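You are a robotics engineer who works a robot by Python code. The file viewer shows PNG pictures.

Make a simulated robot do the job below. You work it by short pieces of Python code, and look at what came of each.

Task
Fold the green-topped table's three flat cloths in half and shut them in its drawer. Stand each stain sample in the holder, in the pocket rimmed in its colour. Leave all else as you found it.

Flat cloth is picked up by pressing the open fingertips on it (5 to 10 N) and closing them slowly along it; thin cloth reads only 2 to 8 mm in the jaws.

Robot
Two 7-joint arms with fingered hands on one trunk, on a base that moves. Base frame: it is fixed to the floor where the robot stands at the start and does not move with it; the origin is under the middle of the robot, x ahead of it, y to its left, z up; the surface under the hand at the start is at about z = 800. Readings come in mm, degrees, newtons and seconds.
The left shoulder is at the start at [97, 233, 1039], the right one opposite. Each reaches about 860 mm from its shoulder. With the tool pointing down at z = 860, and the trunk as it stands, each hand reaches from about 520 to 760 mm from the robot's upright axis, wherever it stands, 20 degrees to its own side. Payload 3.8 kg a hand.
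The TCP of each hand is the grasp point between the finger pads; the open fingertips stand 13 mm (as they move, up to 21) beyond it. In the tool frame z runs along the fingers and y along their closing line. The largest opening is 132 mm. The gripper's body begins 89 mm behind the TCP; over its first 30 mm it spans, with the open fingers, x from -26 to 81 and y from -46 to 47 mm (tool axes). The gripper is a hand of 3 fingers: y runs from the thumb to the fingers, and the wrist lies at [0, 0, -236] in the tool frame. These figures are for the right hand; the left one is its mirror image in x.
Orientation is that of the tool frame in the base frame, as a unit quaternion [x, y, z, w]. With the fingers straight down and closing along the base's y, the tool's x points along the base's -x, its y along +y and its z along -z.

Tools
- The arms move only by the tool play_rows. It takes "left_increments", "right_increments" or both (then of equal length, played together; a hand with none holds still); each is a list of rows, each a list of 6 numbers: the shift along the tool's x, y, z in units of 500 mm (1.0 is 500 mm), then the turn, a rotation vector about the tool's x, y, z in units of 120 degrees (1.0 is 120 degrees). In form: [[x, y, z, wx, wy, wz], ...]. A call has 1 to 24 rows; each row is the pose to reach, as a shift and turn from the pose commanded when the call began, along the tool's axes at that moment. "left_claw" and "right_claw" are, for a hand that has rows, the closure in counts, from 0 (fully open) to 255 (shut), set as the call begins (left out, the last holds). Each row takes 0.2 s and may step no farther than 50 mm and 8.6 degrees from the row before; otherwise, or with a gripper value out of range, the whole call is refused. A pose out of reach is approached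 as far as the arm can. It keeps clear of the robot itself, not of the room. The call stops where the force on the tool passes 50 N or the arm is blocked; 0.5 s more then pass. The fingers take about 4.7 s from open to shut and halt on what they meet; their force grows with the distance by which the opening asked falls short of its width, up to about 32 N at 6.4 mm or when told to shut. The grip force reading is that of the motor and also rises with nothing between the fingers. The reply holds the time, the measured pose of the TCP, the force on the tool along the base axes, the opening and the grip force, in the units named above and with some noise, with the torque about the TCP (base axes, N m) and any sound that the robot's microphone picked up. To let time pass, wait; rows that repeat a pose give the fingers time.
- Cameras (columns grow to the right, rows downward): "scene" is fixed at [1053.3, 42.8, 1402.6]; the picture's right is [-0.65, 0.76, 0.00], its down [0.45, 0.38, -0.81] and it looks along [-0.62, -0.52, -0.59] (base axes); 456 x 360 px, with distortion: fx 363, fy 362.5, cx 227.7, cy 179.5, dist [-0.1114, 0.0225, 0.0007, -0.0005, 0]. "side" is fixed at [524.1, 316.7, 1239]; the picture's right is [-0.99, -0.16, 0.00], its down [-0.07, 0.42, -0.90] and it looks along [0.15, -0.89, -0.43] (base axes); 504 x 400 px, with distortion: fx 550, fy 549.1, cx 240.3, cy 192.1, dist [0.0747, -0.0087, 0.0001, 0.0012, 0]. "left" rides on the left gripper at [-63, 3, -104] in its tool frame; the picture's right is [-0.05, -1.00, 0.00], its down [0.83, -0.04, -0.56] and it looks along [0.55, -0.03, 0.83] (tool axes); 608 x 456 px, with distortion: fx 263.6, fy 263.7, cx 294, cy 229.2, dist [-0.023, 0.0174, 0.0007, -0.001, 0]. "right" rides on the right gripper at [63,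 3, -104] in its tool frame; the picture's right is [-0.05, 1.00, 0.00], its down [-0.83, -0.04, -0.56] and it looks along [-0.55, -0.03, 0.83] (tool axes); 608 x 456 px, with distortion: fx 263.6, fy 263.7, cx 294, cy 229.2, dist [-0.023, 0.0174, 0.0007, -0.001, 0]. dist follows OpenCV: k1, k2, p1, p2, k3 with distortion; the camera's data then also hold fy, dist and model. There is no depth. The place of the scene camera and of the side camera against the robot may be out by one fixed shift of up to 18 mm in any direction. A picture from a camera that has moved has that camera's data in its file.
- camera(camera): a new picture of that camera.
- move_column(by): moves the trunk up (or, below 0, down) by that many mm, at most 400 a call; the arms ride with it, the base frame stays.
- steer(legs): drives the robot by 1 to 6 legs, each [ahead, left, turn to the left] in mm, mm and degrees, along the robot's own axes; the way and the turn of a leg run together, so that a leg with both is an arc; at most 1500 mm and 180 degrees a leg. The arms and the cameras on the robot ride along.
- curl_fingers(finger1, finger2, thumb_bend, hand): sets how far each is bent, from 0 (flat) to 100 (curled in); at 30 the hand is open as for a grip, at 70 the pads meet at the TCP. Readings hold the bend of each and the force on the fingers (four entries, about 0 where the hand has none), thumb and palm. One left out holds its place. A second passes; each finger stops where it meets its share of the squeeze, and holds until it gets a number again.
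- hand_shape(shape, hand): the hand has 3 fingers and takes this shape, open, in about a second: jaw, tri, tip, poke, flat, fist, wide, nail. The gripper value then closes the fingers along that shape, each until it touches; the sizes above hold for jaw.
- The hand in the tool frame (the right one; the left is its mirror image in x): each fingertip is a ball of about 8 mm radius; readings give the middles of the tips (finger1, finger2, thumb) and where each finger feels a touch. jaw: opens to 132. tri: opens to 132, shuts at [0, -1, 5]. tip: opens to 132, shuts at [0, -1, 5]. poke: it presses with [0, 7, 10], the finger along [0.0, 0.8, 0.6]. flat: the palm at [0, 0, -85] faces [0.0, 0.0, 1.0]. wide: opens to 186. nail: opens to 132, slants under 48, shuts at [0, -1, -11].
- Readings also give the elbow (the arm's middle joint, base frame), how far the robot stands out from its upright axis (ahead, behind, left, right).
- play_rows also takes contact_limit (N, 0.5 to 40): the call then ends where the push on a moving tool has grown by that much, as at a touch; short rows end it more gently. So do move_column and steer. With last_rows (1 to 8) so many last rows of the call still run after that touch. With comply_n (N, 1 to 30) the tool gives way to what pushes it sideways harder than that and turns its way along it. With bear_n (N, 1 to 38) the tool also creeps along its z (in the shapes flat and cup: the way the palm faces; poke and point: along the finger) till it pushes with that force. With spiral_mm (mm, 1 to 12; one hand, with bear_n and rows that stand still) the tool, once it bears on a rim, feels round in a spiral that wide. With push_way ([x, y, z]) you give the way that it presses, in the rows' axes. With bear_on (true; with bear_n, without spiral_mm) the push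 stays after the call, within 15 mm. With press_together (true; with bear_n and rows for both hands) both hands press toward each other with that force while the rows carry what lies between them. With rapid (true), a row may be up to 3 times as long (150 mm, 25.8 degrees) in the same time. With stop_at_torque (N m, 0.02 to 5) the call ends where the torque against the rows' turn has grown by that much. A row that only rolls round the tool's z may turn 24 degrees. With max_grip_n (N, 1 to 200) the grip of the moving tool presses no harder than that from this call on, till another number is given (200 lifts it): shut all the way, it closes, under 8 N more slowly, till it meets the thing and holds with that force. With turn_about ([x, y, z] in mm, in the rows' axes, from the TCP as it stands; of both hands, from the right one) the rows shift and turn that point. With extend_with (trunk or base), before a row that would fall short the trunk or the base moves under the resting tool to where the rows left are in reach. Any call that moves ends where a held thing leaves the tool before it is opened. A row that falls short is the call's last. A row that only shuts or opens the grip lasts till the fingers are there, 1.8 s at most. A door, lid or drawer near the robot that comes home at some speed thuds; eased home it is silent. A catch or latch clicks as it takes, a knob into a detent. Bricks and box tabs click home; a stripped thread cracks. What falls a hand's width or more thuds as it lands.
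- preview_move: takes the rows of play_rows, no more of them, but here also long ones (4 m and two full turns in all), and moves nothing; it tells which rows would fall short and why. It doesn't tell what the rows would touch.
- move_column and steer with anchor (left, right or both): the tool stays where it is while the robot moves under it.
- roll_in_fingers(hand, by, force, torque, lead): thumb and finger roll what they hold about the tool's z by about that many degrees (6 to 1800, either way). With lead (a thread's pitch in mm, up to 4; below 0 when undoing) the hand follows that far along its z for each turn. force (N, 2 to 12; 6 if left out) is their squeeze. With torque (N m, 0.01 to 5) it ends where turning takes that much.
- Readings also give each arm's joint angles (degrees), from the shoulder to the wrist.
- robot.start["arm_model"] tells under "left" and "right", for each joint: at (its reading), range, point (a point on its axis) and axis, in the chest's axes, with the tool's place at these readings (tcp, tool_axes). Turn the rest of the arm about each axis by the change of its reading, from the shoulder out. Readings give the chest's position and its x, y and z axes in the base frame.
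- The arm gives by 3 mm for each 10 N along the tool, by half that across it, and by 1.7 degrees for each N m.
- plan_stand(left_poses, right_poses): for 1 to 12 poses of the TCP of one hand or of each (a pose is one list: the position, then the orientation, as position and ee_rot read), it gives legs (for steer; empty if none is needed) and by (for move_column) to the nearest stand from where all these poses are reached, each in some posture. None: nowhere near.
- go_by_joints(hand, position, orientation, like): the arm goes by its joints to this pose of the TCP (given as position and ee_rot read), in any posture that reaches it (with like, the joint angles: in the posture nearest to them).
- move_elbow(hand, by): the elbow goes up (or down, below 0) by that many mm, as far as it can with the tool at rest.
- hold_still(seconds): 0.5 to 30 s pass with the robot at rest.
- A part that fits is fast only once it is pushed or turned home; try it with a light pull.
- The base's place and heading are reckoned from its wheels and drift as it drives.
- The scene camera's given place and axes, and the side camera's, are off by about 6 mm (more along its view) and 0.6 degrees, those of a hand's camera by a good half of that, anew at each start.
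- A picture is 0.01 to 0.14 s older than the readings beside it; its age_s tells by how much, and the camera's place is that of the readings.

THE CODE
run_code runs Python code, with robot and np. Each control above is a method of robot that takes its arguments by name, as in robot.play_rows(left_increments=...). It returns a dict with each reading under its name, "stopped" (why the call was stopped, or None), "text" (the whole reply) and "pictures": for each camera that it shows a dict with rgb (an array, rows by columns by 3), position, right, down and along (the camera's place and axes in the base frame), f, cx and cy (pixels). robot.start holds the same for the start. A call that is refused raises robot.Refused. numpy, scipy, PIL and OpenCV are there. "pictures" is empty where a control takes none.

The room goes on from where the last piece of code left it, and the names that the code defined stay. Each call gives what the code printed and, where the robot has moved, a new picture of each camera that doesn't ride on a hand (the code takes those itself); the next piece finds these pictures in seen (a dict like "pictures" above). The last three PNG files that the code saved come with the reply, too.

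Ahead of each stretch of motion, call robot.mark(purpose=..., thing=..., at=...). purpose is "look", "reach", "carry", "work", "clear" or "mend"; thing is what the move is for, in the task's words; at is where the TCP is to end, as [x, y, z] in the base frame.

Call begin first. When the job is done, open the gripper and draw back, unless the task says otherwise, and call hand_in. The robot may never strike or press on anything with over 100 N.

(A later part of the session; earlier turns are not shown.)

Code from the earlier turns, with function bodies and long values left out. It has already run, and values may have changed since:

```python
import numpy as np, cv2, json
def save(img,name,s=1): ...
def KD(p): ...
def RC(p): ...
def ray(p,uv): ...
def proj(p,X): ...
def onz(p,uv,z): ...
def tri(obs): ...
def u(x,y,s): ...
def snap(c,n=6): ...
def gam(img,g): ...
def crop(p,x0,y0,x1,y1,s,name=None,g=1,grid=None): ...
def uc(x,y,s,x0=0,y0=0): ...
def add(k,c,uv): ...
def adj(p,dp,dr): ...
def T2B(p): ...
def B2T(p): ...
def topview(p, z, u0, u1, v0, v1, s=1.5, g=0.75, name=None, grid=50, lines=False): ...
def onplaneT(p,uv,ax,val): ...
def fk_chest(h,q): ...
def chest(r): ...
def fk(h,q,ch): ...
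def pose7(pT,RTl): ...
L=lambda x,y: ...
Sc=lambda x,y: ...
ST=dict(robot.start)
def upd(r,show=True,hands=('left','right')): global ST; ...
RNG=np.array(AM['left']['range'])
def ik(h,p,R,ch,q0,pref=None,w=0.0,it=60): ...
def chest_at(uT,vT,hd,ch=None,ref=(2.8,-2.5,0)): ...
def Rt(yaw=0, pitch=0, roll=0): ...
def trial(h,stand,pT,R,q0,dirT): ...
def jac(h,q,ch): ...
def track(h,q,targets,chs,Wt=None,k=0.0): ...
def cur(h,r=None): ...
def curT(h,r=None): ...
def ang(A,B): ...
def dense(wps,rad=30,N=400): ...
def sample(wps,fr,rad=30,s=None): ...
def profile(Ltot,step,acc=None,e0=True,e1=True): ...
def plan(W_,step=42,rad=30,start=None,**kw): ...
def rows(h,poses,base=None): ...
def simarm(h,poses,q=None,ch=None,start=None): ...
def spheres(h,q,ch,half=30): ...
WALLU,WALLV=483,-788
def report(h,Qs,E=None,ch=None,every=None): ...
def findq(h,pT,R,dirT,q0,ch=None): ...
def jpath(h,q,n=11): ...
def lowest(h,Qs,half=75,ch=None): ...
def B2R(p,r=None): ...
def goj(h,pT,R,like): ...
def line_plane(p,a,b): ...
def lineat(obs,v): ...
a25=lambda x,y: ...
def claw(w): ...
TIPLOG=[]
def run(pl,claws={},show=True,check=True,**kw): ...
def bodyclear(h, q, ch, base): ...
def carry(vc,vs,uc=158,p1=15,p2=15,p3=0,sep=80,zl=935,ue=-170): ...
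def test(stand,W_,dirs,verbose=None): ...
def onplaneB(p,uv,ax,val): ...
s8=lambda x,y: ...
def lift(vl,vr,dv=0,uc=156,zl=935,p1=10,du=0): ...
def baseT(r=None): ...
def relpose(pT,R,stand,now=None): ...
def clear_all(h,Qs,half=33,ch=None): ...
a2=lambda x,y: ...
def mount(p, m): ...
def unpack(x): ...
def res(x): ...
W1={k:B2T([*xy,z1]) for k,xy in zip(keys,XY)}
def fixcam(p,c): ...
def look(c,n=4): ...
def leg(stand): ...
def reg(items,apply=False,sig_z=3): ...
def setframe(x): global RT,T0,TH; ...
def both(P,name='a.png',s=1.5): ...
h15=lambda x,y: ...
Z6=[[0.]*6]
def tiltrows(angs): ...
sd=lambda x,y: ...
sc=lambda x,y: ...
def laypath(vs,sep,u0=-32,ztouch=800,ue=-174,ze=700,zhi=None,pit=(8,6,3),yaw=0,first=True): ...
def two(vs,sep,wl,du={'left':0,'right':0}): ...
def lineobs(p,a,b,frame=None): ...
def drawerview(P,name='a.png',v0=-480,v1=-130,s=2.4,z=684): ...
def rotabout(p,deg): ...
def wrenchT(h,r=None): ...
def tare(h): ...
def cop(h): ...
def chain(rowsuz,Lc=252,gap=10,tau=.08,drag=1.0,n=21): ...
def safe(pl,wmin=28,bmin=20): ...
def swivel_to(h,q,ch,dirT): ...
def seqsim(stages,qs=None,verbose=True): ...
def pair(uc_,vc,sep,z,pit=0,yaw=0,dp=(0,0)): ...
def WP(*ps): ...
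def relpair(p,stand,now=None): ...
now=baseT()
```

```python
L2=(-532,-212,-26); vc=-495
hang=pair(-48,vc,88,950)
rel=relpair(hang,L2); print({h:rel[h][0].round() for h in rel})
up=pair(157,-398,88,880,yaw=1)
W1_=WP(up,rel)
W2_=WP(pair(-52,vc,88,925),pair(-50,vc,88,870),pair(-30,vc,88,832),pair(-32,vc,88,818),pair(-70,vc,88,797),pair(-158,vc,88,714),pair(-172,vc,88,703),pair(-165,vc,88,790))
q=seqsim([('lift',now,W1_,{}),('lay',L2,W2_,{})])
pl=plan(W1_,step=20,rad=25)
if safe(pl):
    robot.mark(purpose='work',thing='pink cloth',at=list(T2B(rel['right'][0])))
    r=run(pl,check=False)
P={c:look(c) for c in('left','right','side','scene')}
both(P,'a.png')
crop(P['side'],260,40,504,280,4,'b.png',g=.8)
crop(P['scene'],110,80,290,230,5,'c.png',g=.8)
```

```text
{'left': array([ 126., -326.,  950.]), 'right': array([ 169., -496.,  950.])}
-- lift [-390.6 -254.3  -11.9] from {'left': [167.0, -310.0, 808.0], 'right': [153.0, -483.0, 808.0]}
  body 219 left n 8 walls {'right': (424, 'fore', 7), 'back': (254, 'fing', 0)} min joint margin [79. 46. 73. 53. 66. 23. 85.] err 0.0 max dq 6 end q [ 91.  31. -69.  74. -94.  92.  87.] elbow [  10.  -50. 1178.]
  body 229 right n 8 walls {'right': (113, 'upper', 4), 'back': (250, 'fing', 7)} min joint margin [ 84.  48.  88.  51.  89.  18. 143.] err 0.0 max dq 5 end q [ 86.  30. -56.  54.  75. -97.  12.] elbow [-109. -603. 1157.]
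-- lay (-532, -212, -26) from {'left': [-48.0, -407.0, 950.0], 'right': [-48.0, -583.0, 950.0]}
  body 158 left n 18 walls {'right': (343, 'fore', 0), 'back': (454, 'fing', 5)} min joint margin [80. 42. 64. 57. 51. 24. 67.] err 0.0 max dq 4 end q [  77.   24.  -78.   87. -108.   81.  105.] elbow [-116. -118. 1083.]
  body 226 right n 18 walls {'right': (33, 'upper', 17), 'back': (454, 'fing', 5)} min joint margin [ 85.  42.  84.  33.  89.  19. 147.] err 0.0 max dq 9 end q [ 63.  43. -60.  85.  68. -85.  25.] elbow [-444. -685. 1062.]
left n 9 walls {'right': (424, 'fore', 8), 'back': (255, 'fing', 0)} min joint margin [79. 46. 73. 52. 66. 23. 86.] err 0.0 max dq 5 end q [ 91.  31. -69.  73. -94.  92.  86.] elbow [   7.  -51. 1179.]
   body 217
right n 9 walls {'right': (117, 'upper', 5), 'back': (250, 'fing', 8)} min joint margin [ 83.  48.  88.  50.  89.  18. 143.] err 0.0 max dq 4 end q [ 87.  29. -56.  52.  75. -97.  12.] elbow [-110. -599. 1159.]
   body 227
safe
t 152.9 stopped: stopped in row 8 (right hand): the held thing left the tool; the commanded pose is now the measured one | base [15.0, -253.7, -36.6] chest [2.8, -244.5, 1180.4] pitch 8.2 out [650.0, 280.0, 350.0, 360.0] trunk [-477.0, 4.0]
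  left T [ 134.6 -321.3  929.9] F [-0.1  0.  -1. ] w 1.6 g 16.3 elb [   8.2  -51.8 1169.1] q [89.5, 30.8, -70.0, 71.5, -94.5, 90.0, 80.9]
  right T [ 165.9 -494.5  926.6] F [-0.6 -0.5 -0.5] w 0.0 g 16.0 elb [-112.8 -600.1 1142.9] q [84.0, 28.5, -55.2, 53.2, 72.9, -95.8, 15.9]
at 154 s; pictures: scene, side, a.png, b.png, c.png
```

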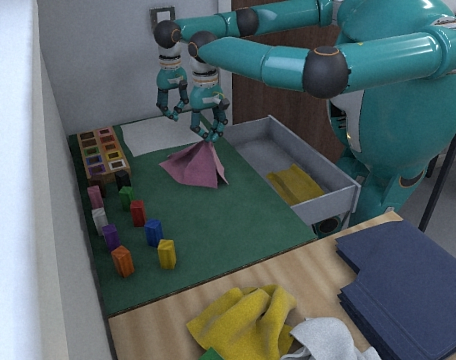

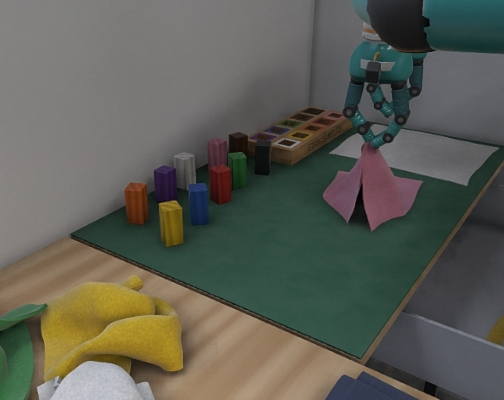

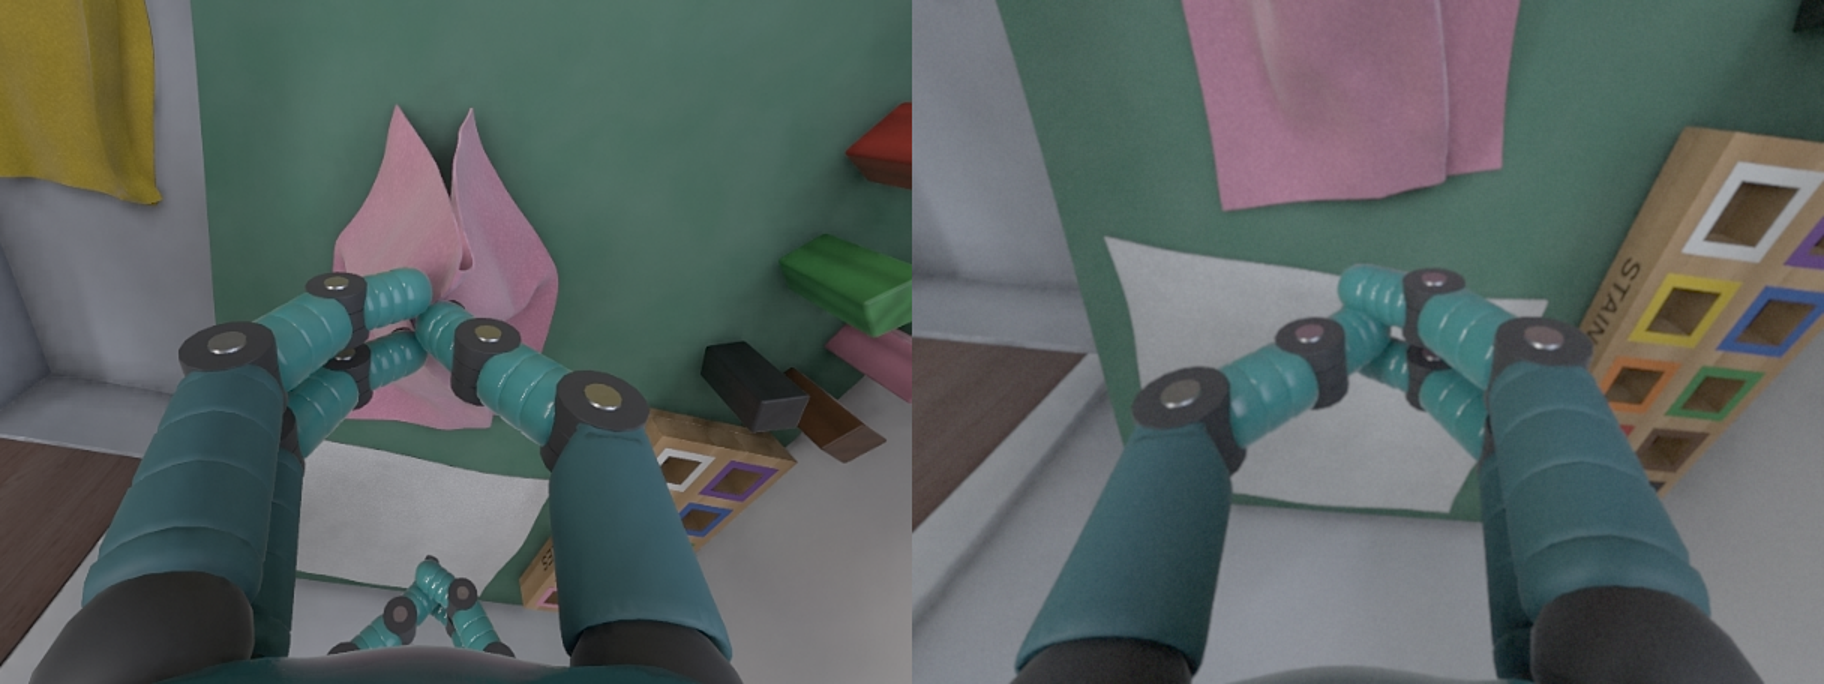

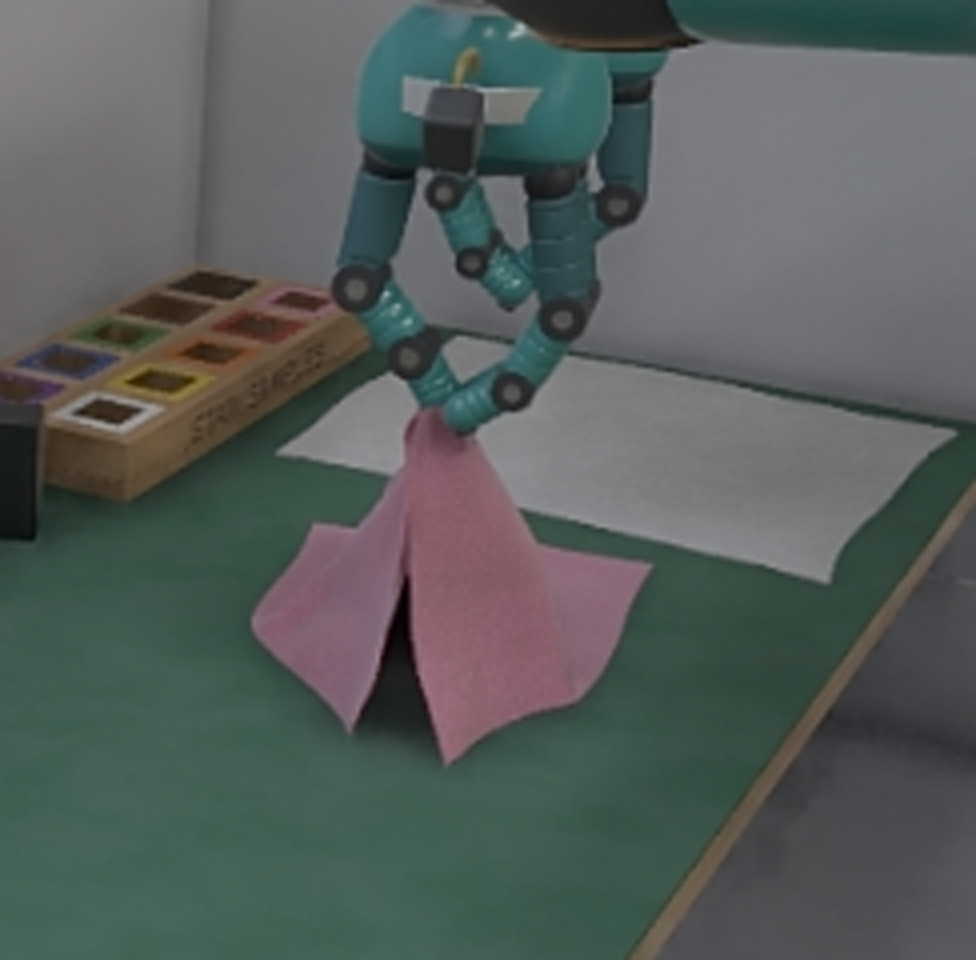

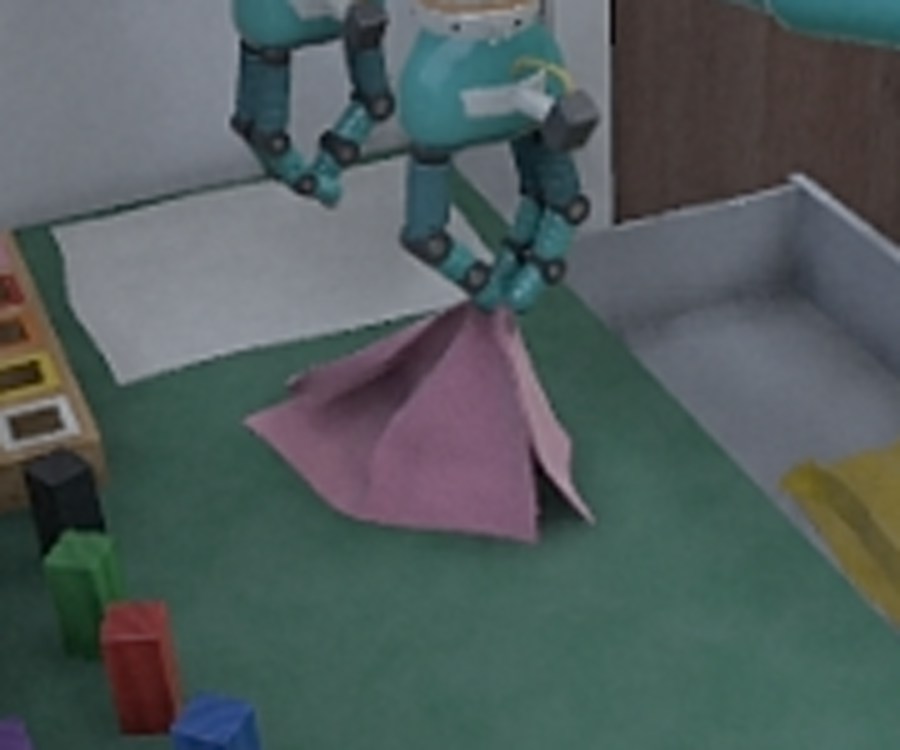

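```python
def gaps(t):
    t=np.array(t); return [round(float(np.linalg.norm(t[i]-t[2])),1) for i in(0,1)]
for h,w,s,t in TIPLOG:
    if w<12: print(h,w,s,t,gaps(t))
print({k:ST[k] for k in ST if 'left' in k and 'increments' not in k})
save(np.hstack([topview(P['left'],800,-20,330,-560,-240,s=2.2),topview(P['right'],800,-20,330,-560,-240,s=2.2,g=.6)]),'c.png')
print(ST['text'])
```

```text
right 0.4 jaw [[11.8, 0.8, 1.7], [-12.4, -0.1, 1.9], [-0.3, -3.9, 0.7]] [13.0, 12.7]
right 0.4 jaw [[11.8, 0.8, 1.7], [-12.4, -0.1, 1.9], [-0.3, -3.9, 0.7]] [13.0, 12.7]
left 5.5 jaw [[-12.7, 4.0, 2.8], [11.3, 5.0, 2.7], [0.0, -9.3, 2.4]] [18.4, 18.2]
right 4.3 jaw [[12.1, -5.2, 3.2], [-12.2, -7.0, 1.4], [0.0, -17.5, 1.2]] [17.4, 16.1]
left 3.9 jaw [[-11.8, 5.0, 4.9], [11.3, 5.0, 2.7], [0.0, -9.3, 2.4]] [18.7, 18.2]
right 4.3 jaw [[12.1, -5.2, 3.2], [-12.2, -7.0, 1.4], [0.0, -17.5, 1.2]] [17.4, 16.1]
left 3.9 jaw [[-11.8, 5.0, 4.9], [11.3, 5.0, 2.7], [0.0, -9.3, 2.4]] [18.7, 18.2]
right 4.3 jaw [[12.1, -5.2, 3.2], [-12.2, -7.0, 1.4], [0.0, -17.5, 1.2]] [17.4, 16.1]
left 3.9 jaw [[-11.8, 5.0, 4.9], [11.3, 5.0, 2.7], [0.0, -9.3, 2.4]] [18.7, 18.2]
right 4.3 jaw [[12.1, -5.2, 3.2], [-12.2, -7.0, 1.4], [0.0, -17.5, 1.2]] [17.4, 16.1]
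right 0.0 jaw [[11.9, -1.3, 2.8], [-12.1, 2.6, 4.3], [-0.7, -4.5, 2.6]] [13.0, 13.5]
right 0.0 jaw [[11.9, -1.3, 2.8], [-12.1, 2.6, 4.3], [-0.7, -4.5, 2.6]] [13.0, 13.5]
right 0.0 jaw [[11.9, -1.3, 2.8], [-12.1, 2.6, 4.3], [-0.7, -4.5, 2.6]] [13.0, 13.5]
right 0.0 jaw [[11.9, 1.4, 4.1], [-12.0, -1.1, 4.2], [-0.7, -2.9, 2.7]] [13.4, 11.5]
left 0.0 jaw [[-12.1, 5.1, 6.1], [12.2, 3.6, 5.2], [0.6, -6.0, 4.3]] [17.0, 15.1]
right 0.0 jaw [[11.6, 5.4, 6.7], [-12.1, 0.4, 5.0], [-0.1, -5.6, 5.1]] [16.1, 13.4]
left 0.0 jaw [[-12.1, 5.1, 6.1], [12.2, 3.6, 5.2], [0.6, -6.0, 4.3]] [17.0, 15.1]
right 0.0 jaw [[11.6, 5.4, 6.7], [-12.1, 0.4, 5.0], [-0.1, -5.6, 5.1]] [16.1, 13.4]
left 0.0 jaw [[-12.1, 5.1, 6.1], [12.6, 3.1, 5.3], [0.6, -6.0, 4.3]] [17.0, 15.1]
right 0.0 jaw [[11.6, 5.4, 6.7], [-12.1, 0.4, 5.0], [-0.1, -5.6, 5.1]] [16.1, 13.4]
left 0.0 jaw [[-12.1, 5.1, 6.1], [12.6, 3.1, 5.3], [0.6, -6.0, 4.3]] [17.0, 15.1]
right 0.0 jaw [[11.6, 5.4, 6.7], [-12.1, 0.4, 5.0], [-0.1, -5.6, 5.1]] [16.1, 13.4]
left 0.0 jaw [[-12.1, 5.1, 6.1], [12.6, 3.1, 5.3], [0.6, -6.0, 4.3]] [17.0, 15.1]
right 0.0 jaw [[11.6, 5.4, 6.7], [-12.1, 0.4, 5.0], [-0.1, -5.6, 5.1]] [16.1, 13.4]
left 0.0 jaw [[-12.1, 5.1, 6.1], [11.7, 3.7, 4.2], [0.6, -6.0, 4.3]] [17.0, 14.7]
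right 0.0 jaw [[11.6, 5.4, 6.7], [-12.1, 0.4, 5.0], [-0.1, -5.6, 5.1]] [16.1, 13.4]
right 0.0 jaw [[11.7, 2.1, 4.4], [-12.2, 2.1, 4.0], [0.3, -1.8, 3.5]] [12.1, 13.1]
left 1.6 jaw [[-11.5, 9.3, 3.6], [12.4, 9.8, 3.4], [-0.2, -2.1, 3.4]] [16.1, 17.3]
right 0.0 jaw [[12.6, 4.9, 2.1], [-11.9, 6.5, 3.3], [-0.6, 3.6, -0.7]] [13.6, 12.3]
{'left_position': [464.3, -534.0, 929.9], 'left_ee_rot': [-0.614, 0.789, 0.001, 0.0], 'left_wrist_force': [-0.1, 0.1, -1.0], 'left_torque': [-0.02, -0.02, 0.0], 'left_width': 1.6, 'left_grasp_force': 16.3, 'left_shape': 'jaw', 'left_bend': [70.0, 69.0, 70.0], 'left_finger forces': [0.1, 0.0, 0.0, 0.0, 0.0, 0.0], 'left_fingertips': [[-11.5, 9.3, 3.6], [12.4, 9.8, 3.4], [-0.2, -2.1, 3.4]], 'left_joint angles': [89.5, 30.8, -70.0, 71.5, -94.5, 90.0, 80.9], 'left_elbow': [462.0, -236.3, 1169.1], "left joints allow a turn about the tool's z of": [250.0, -90.0], 'trunk travel left (down, up)': [-477.0, 4.0]}
time: 152.9
left_position: [464.3, -534.0, 929.9]
left_ee_rot: [-0.614, 0.789, 0.001, 0.0]
left_wrist_force: [-0.1, 0.1, -1.0]
left_torque: [-0.02, -0.02, 0.0]
left_width: 1.6
left_grasp_force: 16.3
left_shape: jaw
left_bend: [70.0, 69.0, 70.0]
left_finger forces: [0.1, 0.0, 0.0, 0.0, 0.0, 0.0]
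left_fingertips: [[-11.5, 9.3, 3.6], [12.4, 9.8, 3.4], [-0.2, -2.1, 3.4]]
left_joint angles: [89.5, 30.8, -70.0, 71.5, -94.5, 90.0, 80.9]
left_elbow: [462.0, -236.3, 1169.1]
right_position: [420.3, -704.4, 926.6]
right_ee_rot: [0.79, 0.613, 0.0, -0.002]
right_wrist_force: [-0.7, -0.2, -0.5]
right_torque: [0.03, -0.09, -0.02]
right_width: 0.0
right_grasp_force: 16.0
right_shape: jaw
right_bend: [72.0, 71.0, 72.0]
right_finger forces: [0.1, 0.0, 0.1, 0.0, 0.0, 0.1]
right_fingertips: [[12.6, 4.9, 2.1], [-11.9, 6.5, 3.3], [-0.6, 3.6, -0.7]]
right_joint angles: [84.0, 28.5, -55.2, 53.2, 72.9, -95.8, 15.9]
right_elbow: [123.0, -683.9, 1142.9]
left joints allow a turn about the tool's z of: [250.0, -90.0]
right joints allow a turn about the tool's z of: [160.0, -190.0]
trunk travel left (down, up): [-477.0, 4.0]
robot x, y, heading: [15.0, -253.7, -36.6]
stands out: [650.0, 280.0, 350.0, 360.0]
chest position: [2.8, -244.5, 1180.4]
chest axes: [[0.7934, -0.592, -0.1419], [0.5981, 0.8015, 0.0001], [0.1137, -0.085, 0.9899]]
stops so far: 1
stopped in row 8 (right hand): the held thing left the tool; the commanded pose is now the measured one
at 154 s; pictures: c.png
```

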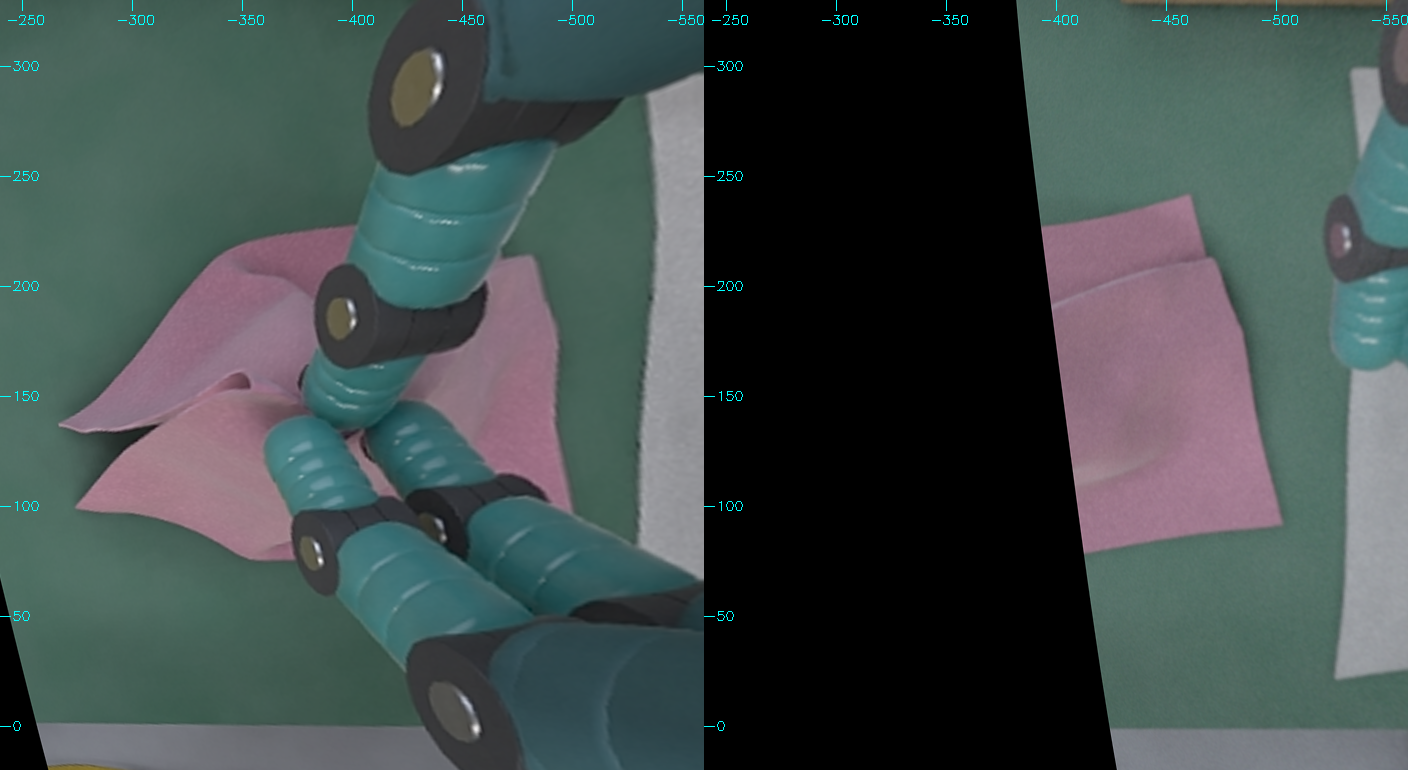

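```python
def claww(w): return int(round(np.clip(255*(1-w/186.),0,255)))
e=np.array([np.cos(np.radians(15)),np.sin(np.radians(15))])
fing=np.array([224,-444.]); thumb=fing-e*95; mid=(fing+thumb)/2; print(thumb,mid)
Rr=Rt(15,0.0)
Wm={'left':[([136,-320,910],Rt(194.5,0)),([137,-319,892],Rt(195,0))],'right':[([172,-475,880],Rr),([mid[0],mid[1],832],Rr)]}
pl=plan(Wm,step=9,rad=15); print(len(pl['left']))
if safe(pl):
    robot.mark(purpose='mend',thing='pink cloth',at=list(T2B([mid[0],mid[1],811])))
    r=robot.hand_shape(shape='wide',hand='right'); upd(r,True,['right']); print(r['right_fingertips'])
    pl=plan(Wm,step=9,rad=15)
    r=robot.play_rows(left_increments=rows('left',pl['left']),right_increments=rows('right',pl['right']),right_claw=claww(78)); upd(r); print(r['right_fingertips'],gaps(r['left_fingertips']))
P={c:look(c) for c in('left','right','side')}
both(P,'a.png')
crop(P['side'],260,80,504,280,4,'b.png',g=.8)
save(np.hstack([topview(P['left'],800,-20,330,-560,-240,s=2.2),topview(P['right'],800,-20,330,-560,-240,s=2.2,g=.6)]),'c.png')
```

```text
[ 132.2 -468.6] [ 178.1 -456.3]
14
left n 14 walls {'right': (429, 'hand', 1), 'back': (286, 'fing', 13)} min joint margin [81. 53. 76. 68. 67. 25. 88.] err 0.0 max dq 1 end q [ 86.  30. -71.  70. -97.  87.  84.] elbow [   5.  -51. 1150.]
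   body 226
right n 14 walls {'right': (119, 'upper', 0), 'back': (241, 'fing', 13)} min joint margin [ 86.  40.  88.  36.  91.  20. 157.] err 0.0 max dq 2 end q [ 81.  17. -59.  38.  69. -85.   7.] elbow [-106. -543. 1105.]
   body 217
safe
t 154.7 stopped: None | base [15.0, -253.7, -36.6] chest [2.7, -244.2, 1180.5] pitch 8.1 out [710.0, 280.0, 350.0, 360.0] trunk [-477.0, 4.0]
  right T [ 165.8 -494.4  926.7] F [-0.5 -0.3 -0.5] w 153.7 g 0.1 elb [-112.8 -600.1 1142.9] q [84.1, 28.5, -55.2, 53.1, 72.9, -95.8, 15.9]
[[12.9, 98.0, -9.4], [-12.7, 97.6, -8.1], [0.0, -98.2, -10.6]]
t 158.4 stopped: None | base [15.0, -253.7, -36.6] chest [2.6, -244.2, 1180.5] pitch 8.1 out [680.0, 280.0, 350.0, 310.0] trunk [-477.0, 4.0]
  left T [ 136.6 -319.3  891.4] F [ 0.2  0.2 -0.8] w 1.6 g 16.0 elb [   5.9  -51.6 1148.9] q [86.4, 29.7, -71.6, 70.5, -97.1, 86.5, 84.7]
  right T [ 177.9 -456.8  831.9] F [-0.5 -0.3 -0.6] w 77.2 g 0.0 elb [-105.6 -539.4 1104.9] q [81.1, 16.4, -57.7, 36.7, 68.5, -85.3, 6.5]
[[11.8, 47.0, 5.3], [-12.3, 46.4, 5.2], [-0.1, -47.6, 4.2]] [16.1, 17.3]
at 158 s; pictures: scene, side, a.png, b.png, c.png
```

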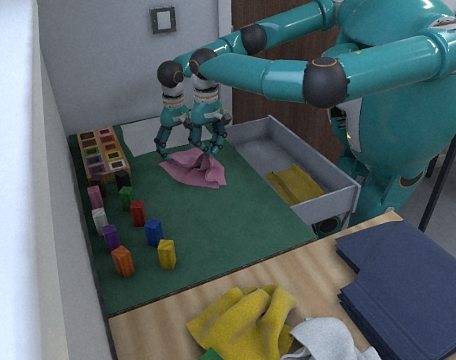

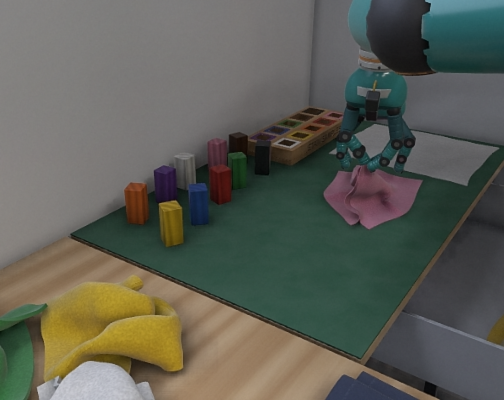

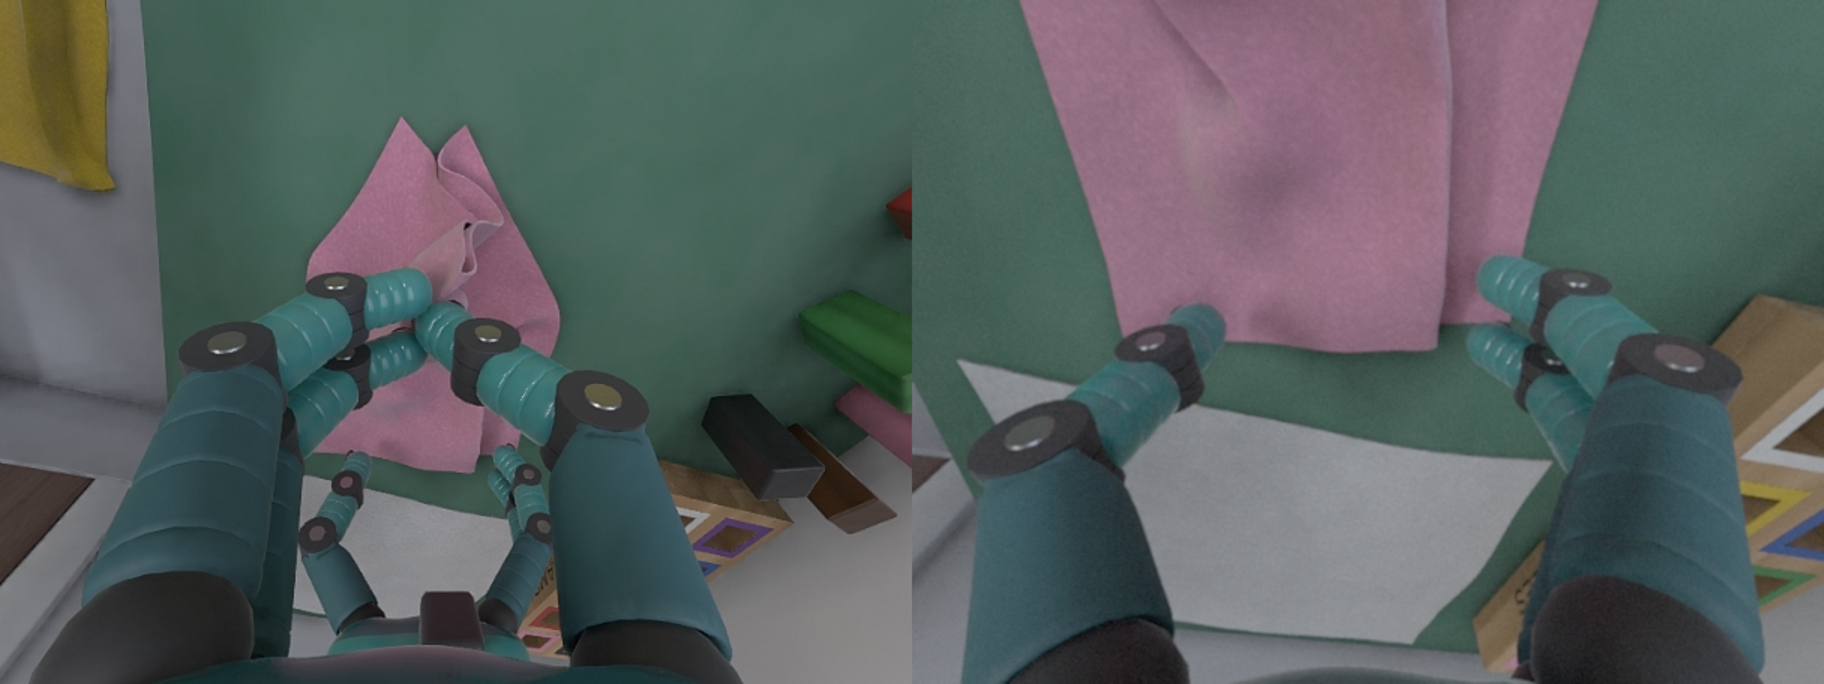

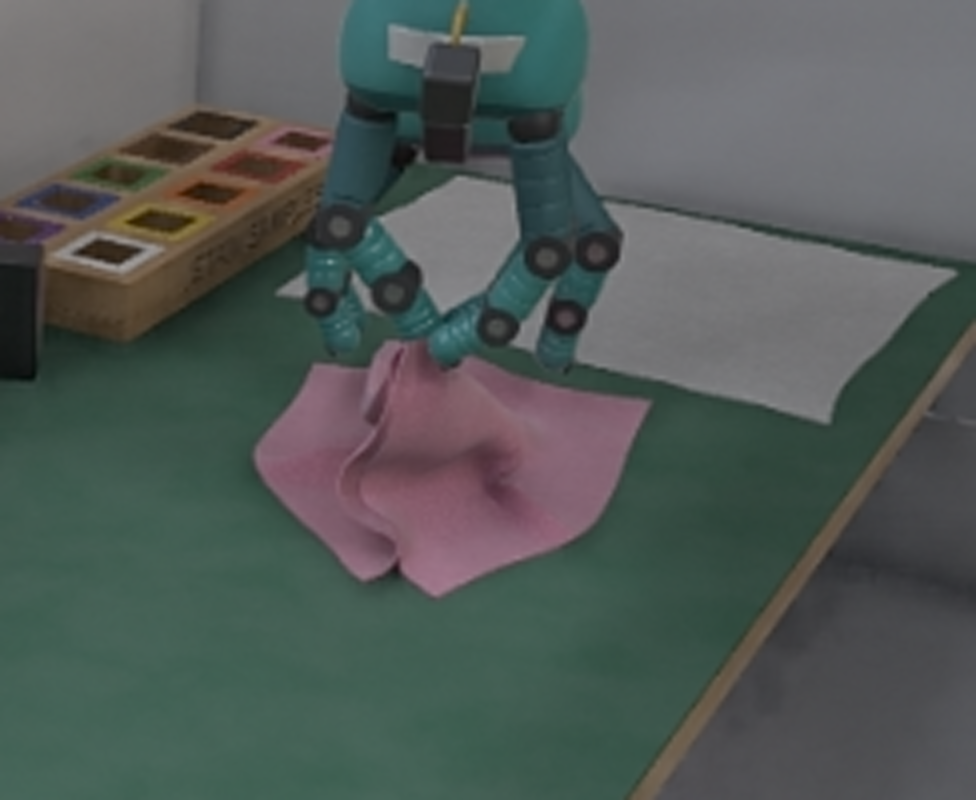

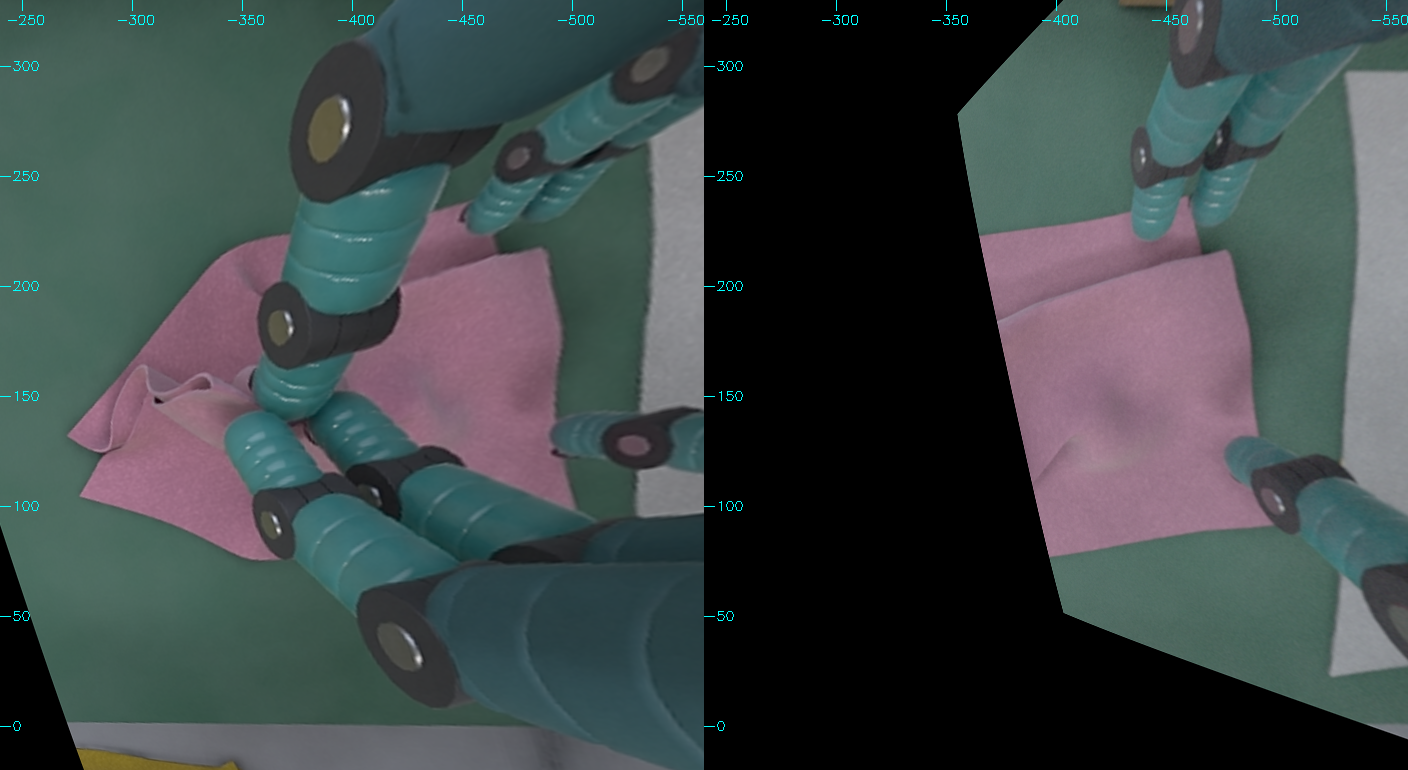

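```python
pl=plan({'right':[([178,-455.5,815],Rt(15,0))]},step=9)
r=run(pl,check=False,show=False); tare('right')
r=robot.play_rows(right_increments=Z6*4,bear_n=7); upd(r,True,['right']); print(cop('right'))
if abs(cop('right')[1])<36:
    r=robot.play_rows(right_increments=Z6*9,bear_n=7,right_claw=claww(132)); upd(r,True,['right']); print(cop('right'),r['right_fingertips'],gaps(r['left_fingertips']))
P={c:look(c) for c in('left','right','side')}
both(P,'a.png')
save(np.hstack([topview(P['left'],800,-20,330,-560,-240,s=2.2),topview(P['right'],800,-20,330,-560,-240,s=2.2,g=.6)]),'c.png')
```

```text
t 160.8 stopped: None | base [15.0, -253.7, -36.6] chest [1.7, -243.5, 1180.5] pitch 8.0 out [680.0, 280.0, 350.0, 310.0] trunk [-477.0, 4.0]
  right T [ 178.8 -454.9  810.8] F [-2.8 -1.4 10. ] w 76.0 g 0.1 elb [-107.4 -530.5 1096. ] q [79.9, 14.5, -58.0, 33.8, 67.3, -82.3, 5.5]
(10.6, 20.6)
t 163.7 stopped: None | base [15.1, -253.7, -36.6] chest [2.5, -243.9, 1180.5] pitch 8.1 out [680.0, 280.0, 350.0, 300.0] trunk [-477.0, 4.0]
  right T [ 179.  -454.3  809.9] F [-0.3  0.1  4.9] w 122.5 g 1.2 elb [-106.4 -527.8 1096. ] q [80.2, 14.0, -58.0, 32.7, 67.3, -82.3, 4.9]
(5.5, -29.4) [[12.2, 66.9, 4.9], [-11.8, 68.6, 5.4], [-0.6, -71.5, 4.0]] [16.1, 17.3]
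at 164 s; pictures: scene, side, a.png, c.png
```

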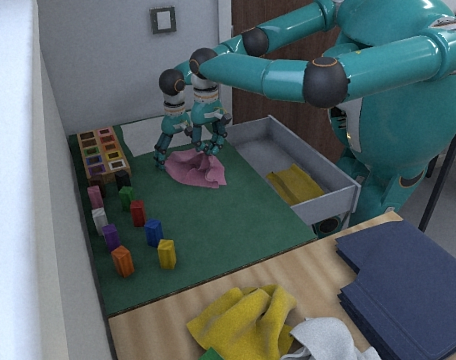

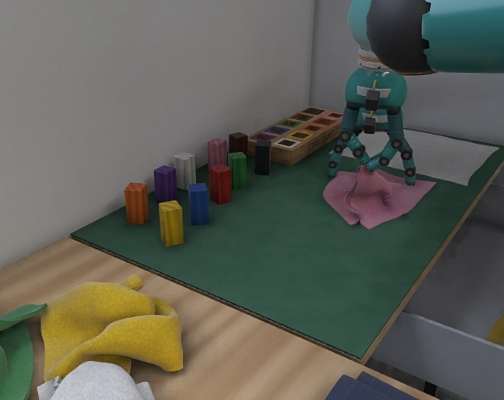

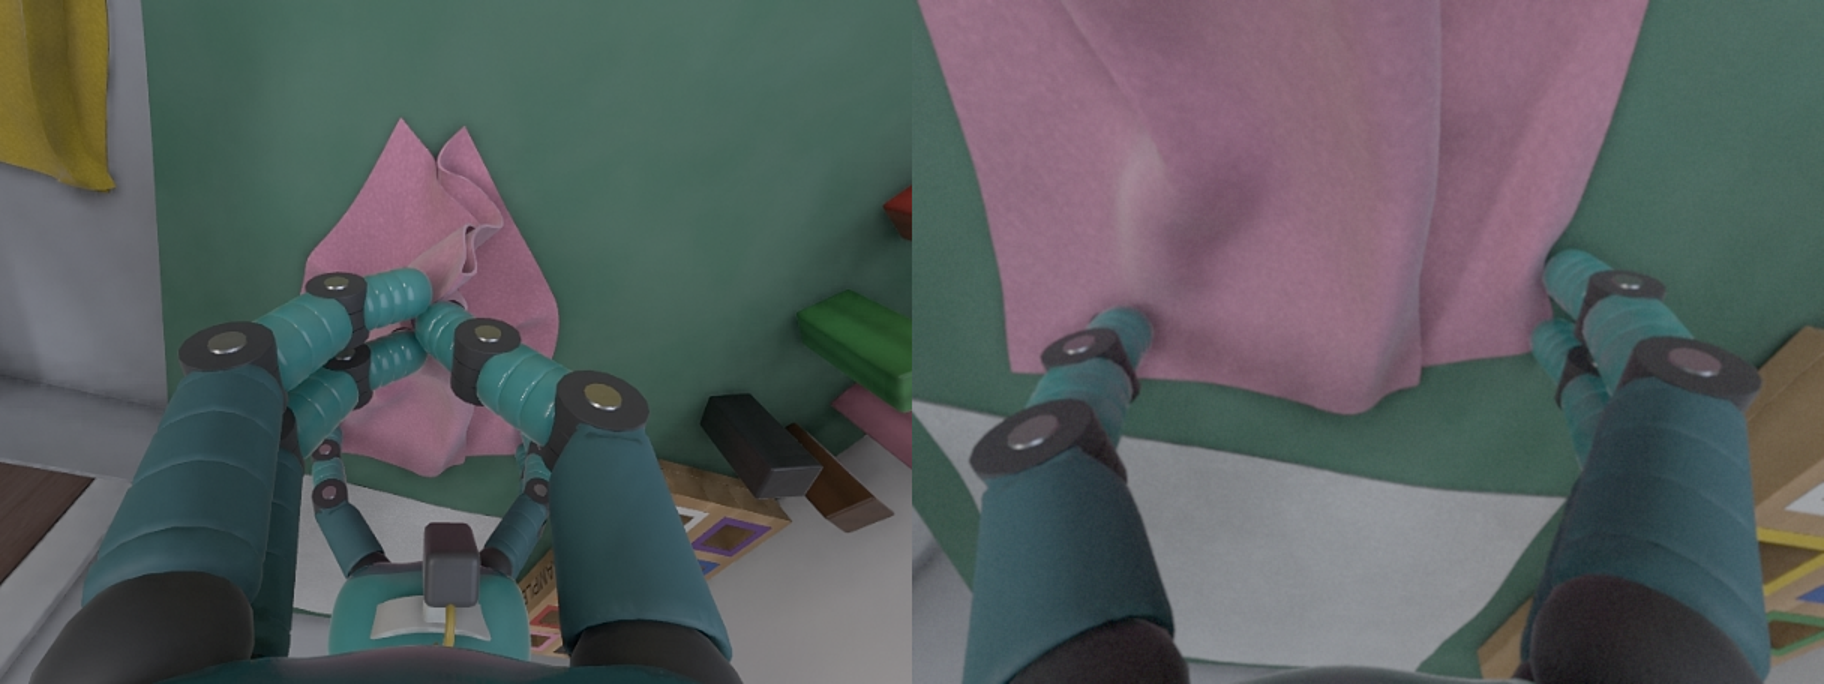

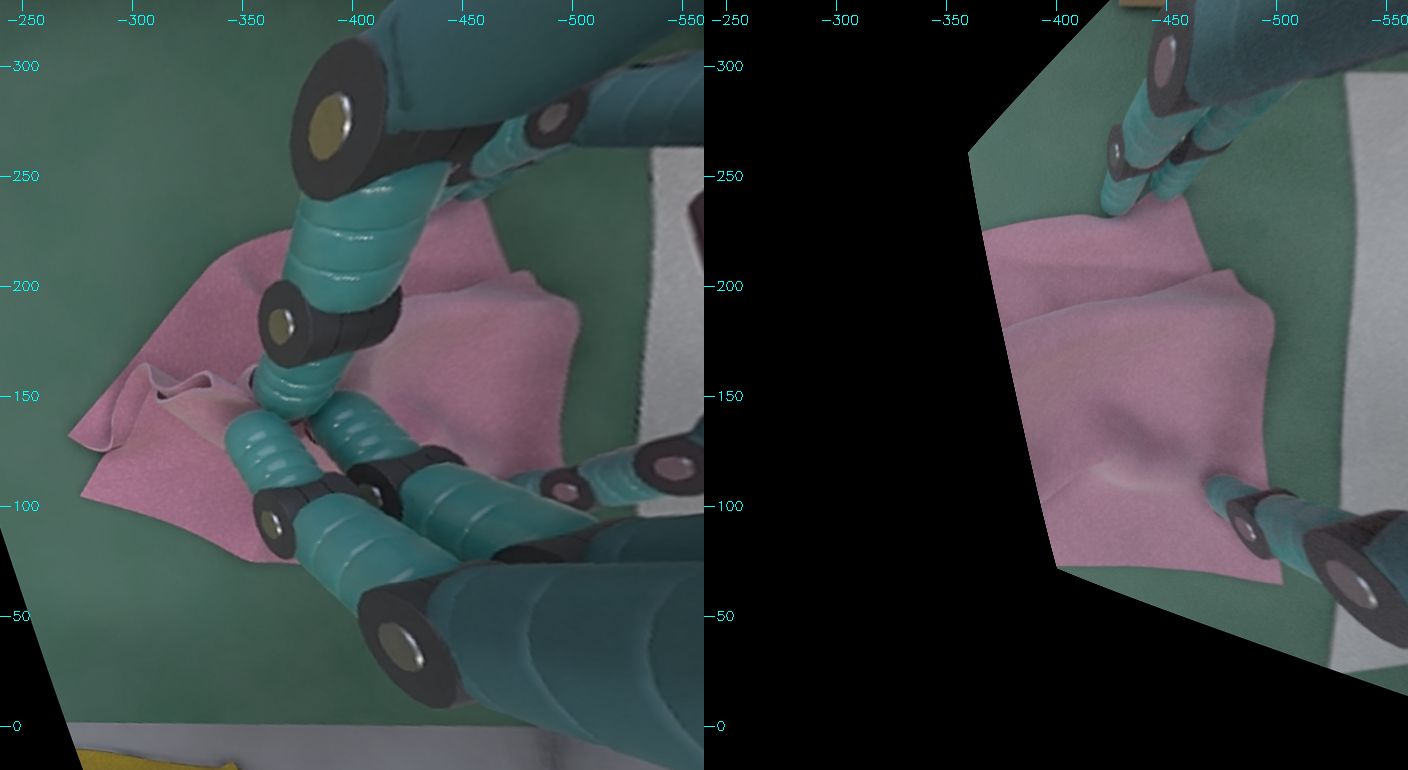

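```python
def handgap(pl,half={'left':8,'right':8}):
    Q={h:(simarm(h,pl[h])[0] if h in pl else None) for h in('left','right')}; n=len(next(iter(pl.values()))); best=(1e9,)
    for i in range(n):
        S={h:spheres(h,Q[h][i] if Q[h] is not None else ST[h+'_joint angles'],chest(ST),half[h]) for h in Q}
        for a,ra,na in S['left']:
            for b,rb,nb in S['right']:
                d=np.linalg.norm(a-b)-ra-rb
                if d<best[0]: best=(round(d),na,nb,i)
    return best
tl=np.array(ST['right_fingertips'][2]); p,R=curT('right'); tip0=p+R@tl; print(tip0)
def bytip(t,R,loc): return (np.array(t,float)-R@loc,R)
z0=tip0[2]-1
Wm={'right':[bytip([tip0[0]-8,tip0[1],z0],Rt(11,6),tl),bytip([66,-472,z0],Rt(2,8),tl),bytip([24,-464,z0],Rt(-10,8),tl)],
    'left':[([135,-319,890],Rt(193,0)),([131,-319,889],Rt(188,0)),([126,-319,888],Rt(182,0))]}
pl=plan(Wm,step=10,rad=8); print(len(pl['left']),handgap(pl,{'left':8,'right':70})); ok=safe(pl)
for p_,R_ in pl['right']: print((p_+R_@tl).round(1),end=' ')
```

```text
[ 110.1 -473.5  805.8]
18 (38, 'fing', 'cam', 6)
right n 18 walls {'right': (58, 'upper', 17), 'back': (242, 'fing', 0)} min joint margin [ 91.  38.  89.  34.  97.  28. 119.] err 0.0 max dq 5 end q [ 64.  36. -55.  85.  59. -87.  53.] elbow [-175. -660. 1051.]
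   body 210
left n 18 walls {'right': (431, 'hand', 3), 'back': (286, 'fing', 0)} min joint margin [84. 53. 75. 68. 67. 29. 87.] err 0.0 max dq 1 end q [ 86.  30. -72.  73. -97.  86.  74.] elbow [   5.  -47. 1148.]
   body 223
safe
[ 109.3 -473.5  805.7] [ 107.5 -473.5  805.5] [ 105.5 -473.5  805.2] [ 103.6 -473.5  805. ] [ 100.1 -473.4  804.8] [  94.  -473.2  804.8] [  87.1 -472.9  804.8] [  80.4 -472.6  804.8] [  73.7 -472.3  804.8] [  67.1 -471.9  804.8] [  60.7 -471.   804.8] [  54.5 -469.9  804.7] [  48.4 -468.7  804.7] [  42.4 -467.5  804.7] [  36.4 -466.4  804.7] [  30.4 -465.2  804.7] [  25.8 -464.3  804.8] [  24.  -464.   804.8]
at 164 s; pictures: scene, side
```

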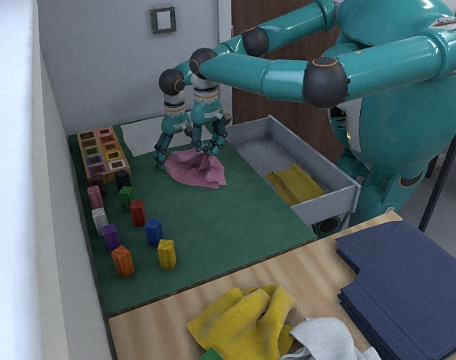

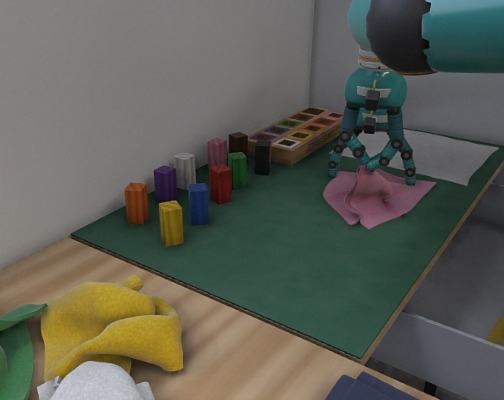

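```python
z0=tip0[2]-.3
Wm={'right':[bytip([tip0[0]-8,tip0[1],z0],Rt(12,6),tl),bytip([66,-471,z0],Rt(5,8),tl),bytip([27,-461,z0],Rt(-2,8),tl)]}
pl=plan(Wm,step=10,rad=8); g_=handgap(pl,{'left':8,'right':70}); print(len(pl['right']),g_)
if safe(pl) and g_[0]>15:
    robot.mark(purpose='mend',thing='pink cloth',at=list(T2B(pl['right'][-1][0])))
    r=run(pl,check=False,bear_n=5); print(r['right_fingertips'],gaps(r['left_fingertips']))
P={c:look(c) for c in('left','right','side')}
both(P,'a.png')
crop(P['side'],260,80,504,280,4,'b.png',g=.8)
save(np.hstack([topview(P['left'],800,-50,300,-560,-240,s=2.2),topview(P['right'],800,-50,300,-560,-240,s=2.2,g=.6)]),'c.png')
```

```text
14 (30, 'fing', 'cam', 9)
right n 14 walls {'right': (66, 'upper', 13), 'back': (242, 'fing', 0)} min joint margin [ 91.  38.  89.  34.  97.  29. 126.] err 0.0 max dq 6 end q [ 65.  34. -56.  84.  59. -86.  46.] elbow [-167. -652. 1055.]
   body 210
safe
t 166.9 stopped: None | base [15.0, -253.7, -36.6] chest [2.7, -244.4, 1180.5] pitch 8.1 out [620.0, 280.0, 350.0, 420.0] trunk [-477.0, 4.0]
  right T [ 100.1 -464.6  821.7] F [ 6.5 -2.5 10.3] w 131.0 g 0.0 elb [-166.9 -650.3 1054. ] q [65.1, 34.0, -55.4, 83.4, 59.2, -87.1, 45.6]
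[[11.6, 74.5, 5.3], [-12.3, 73.9, 5.3], [-0.5, -74.0, 4.1]] [16.1, 17.3]
at 167 s; pictures: scene, side, a.png, b.png, c.png
```

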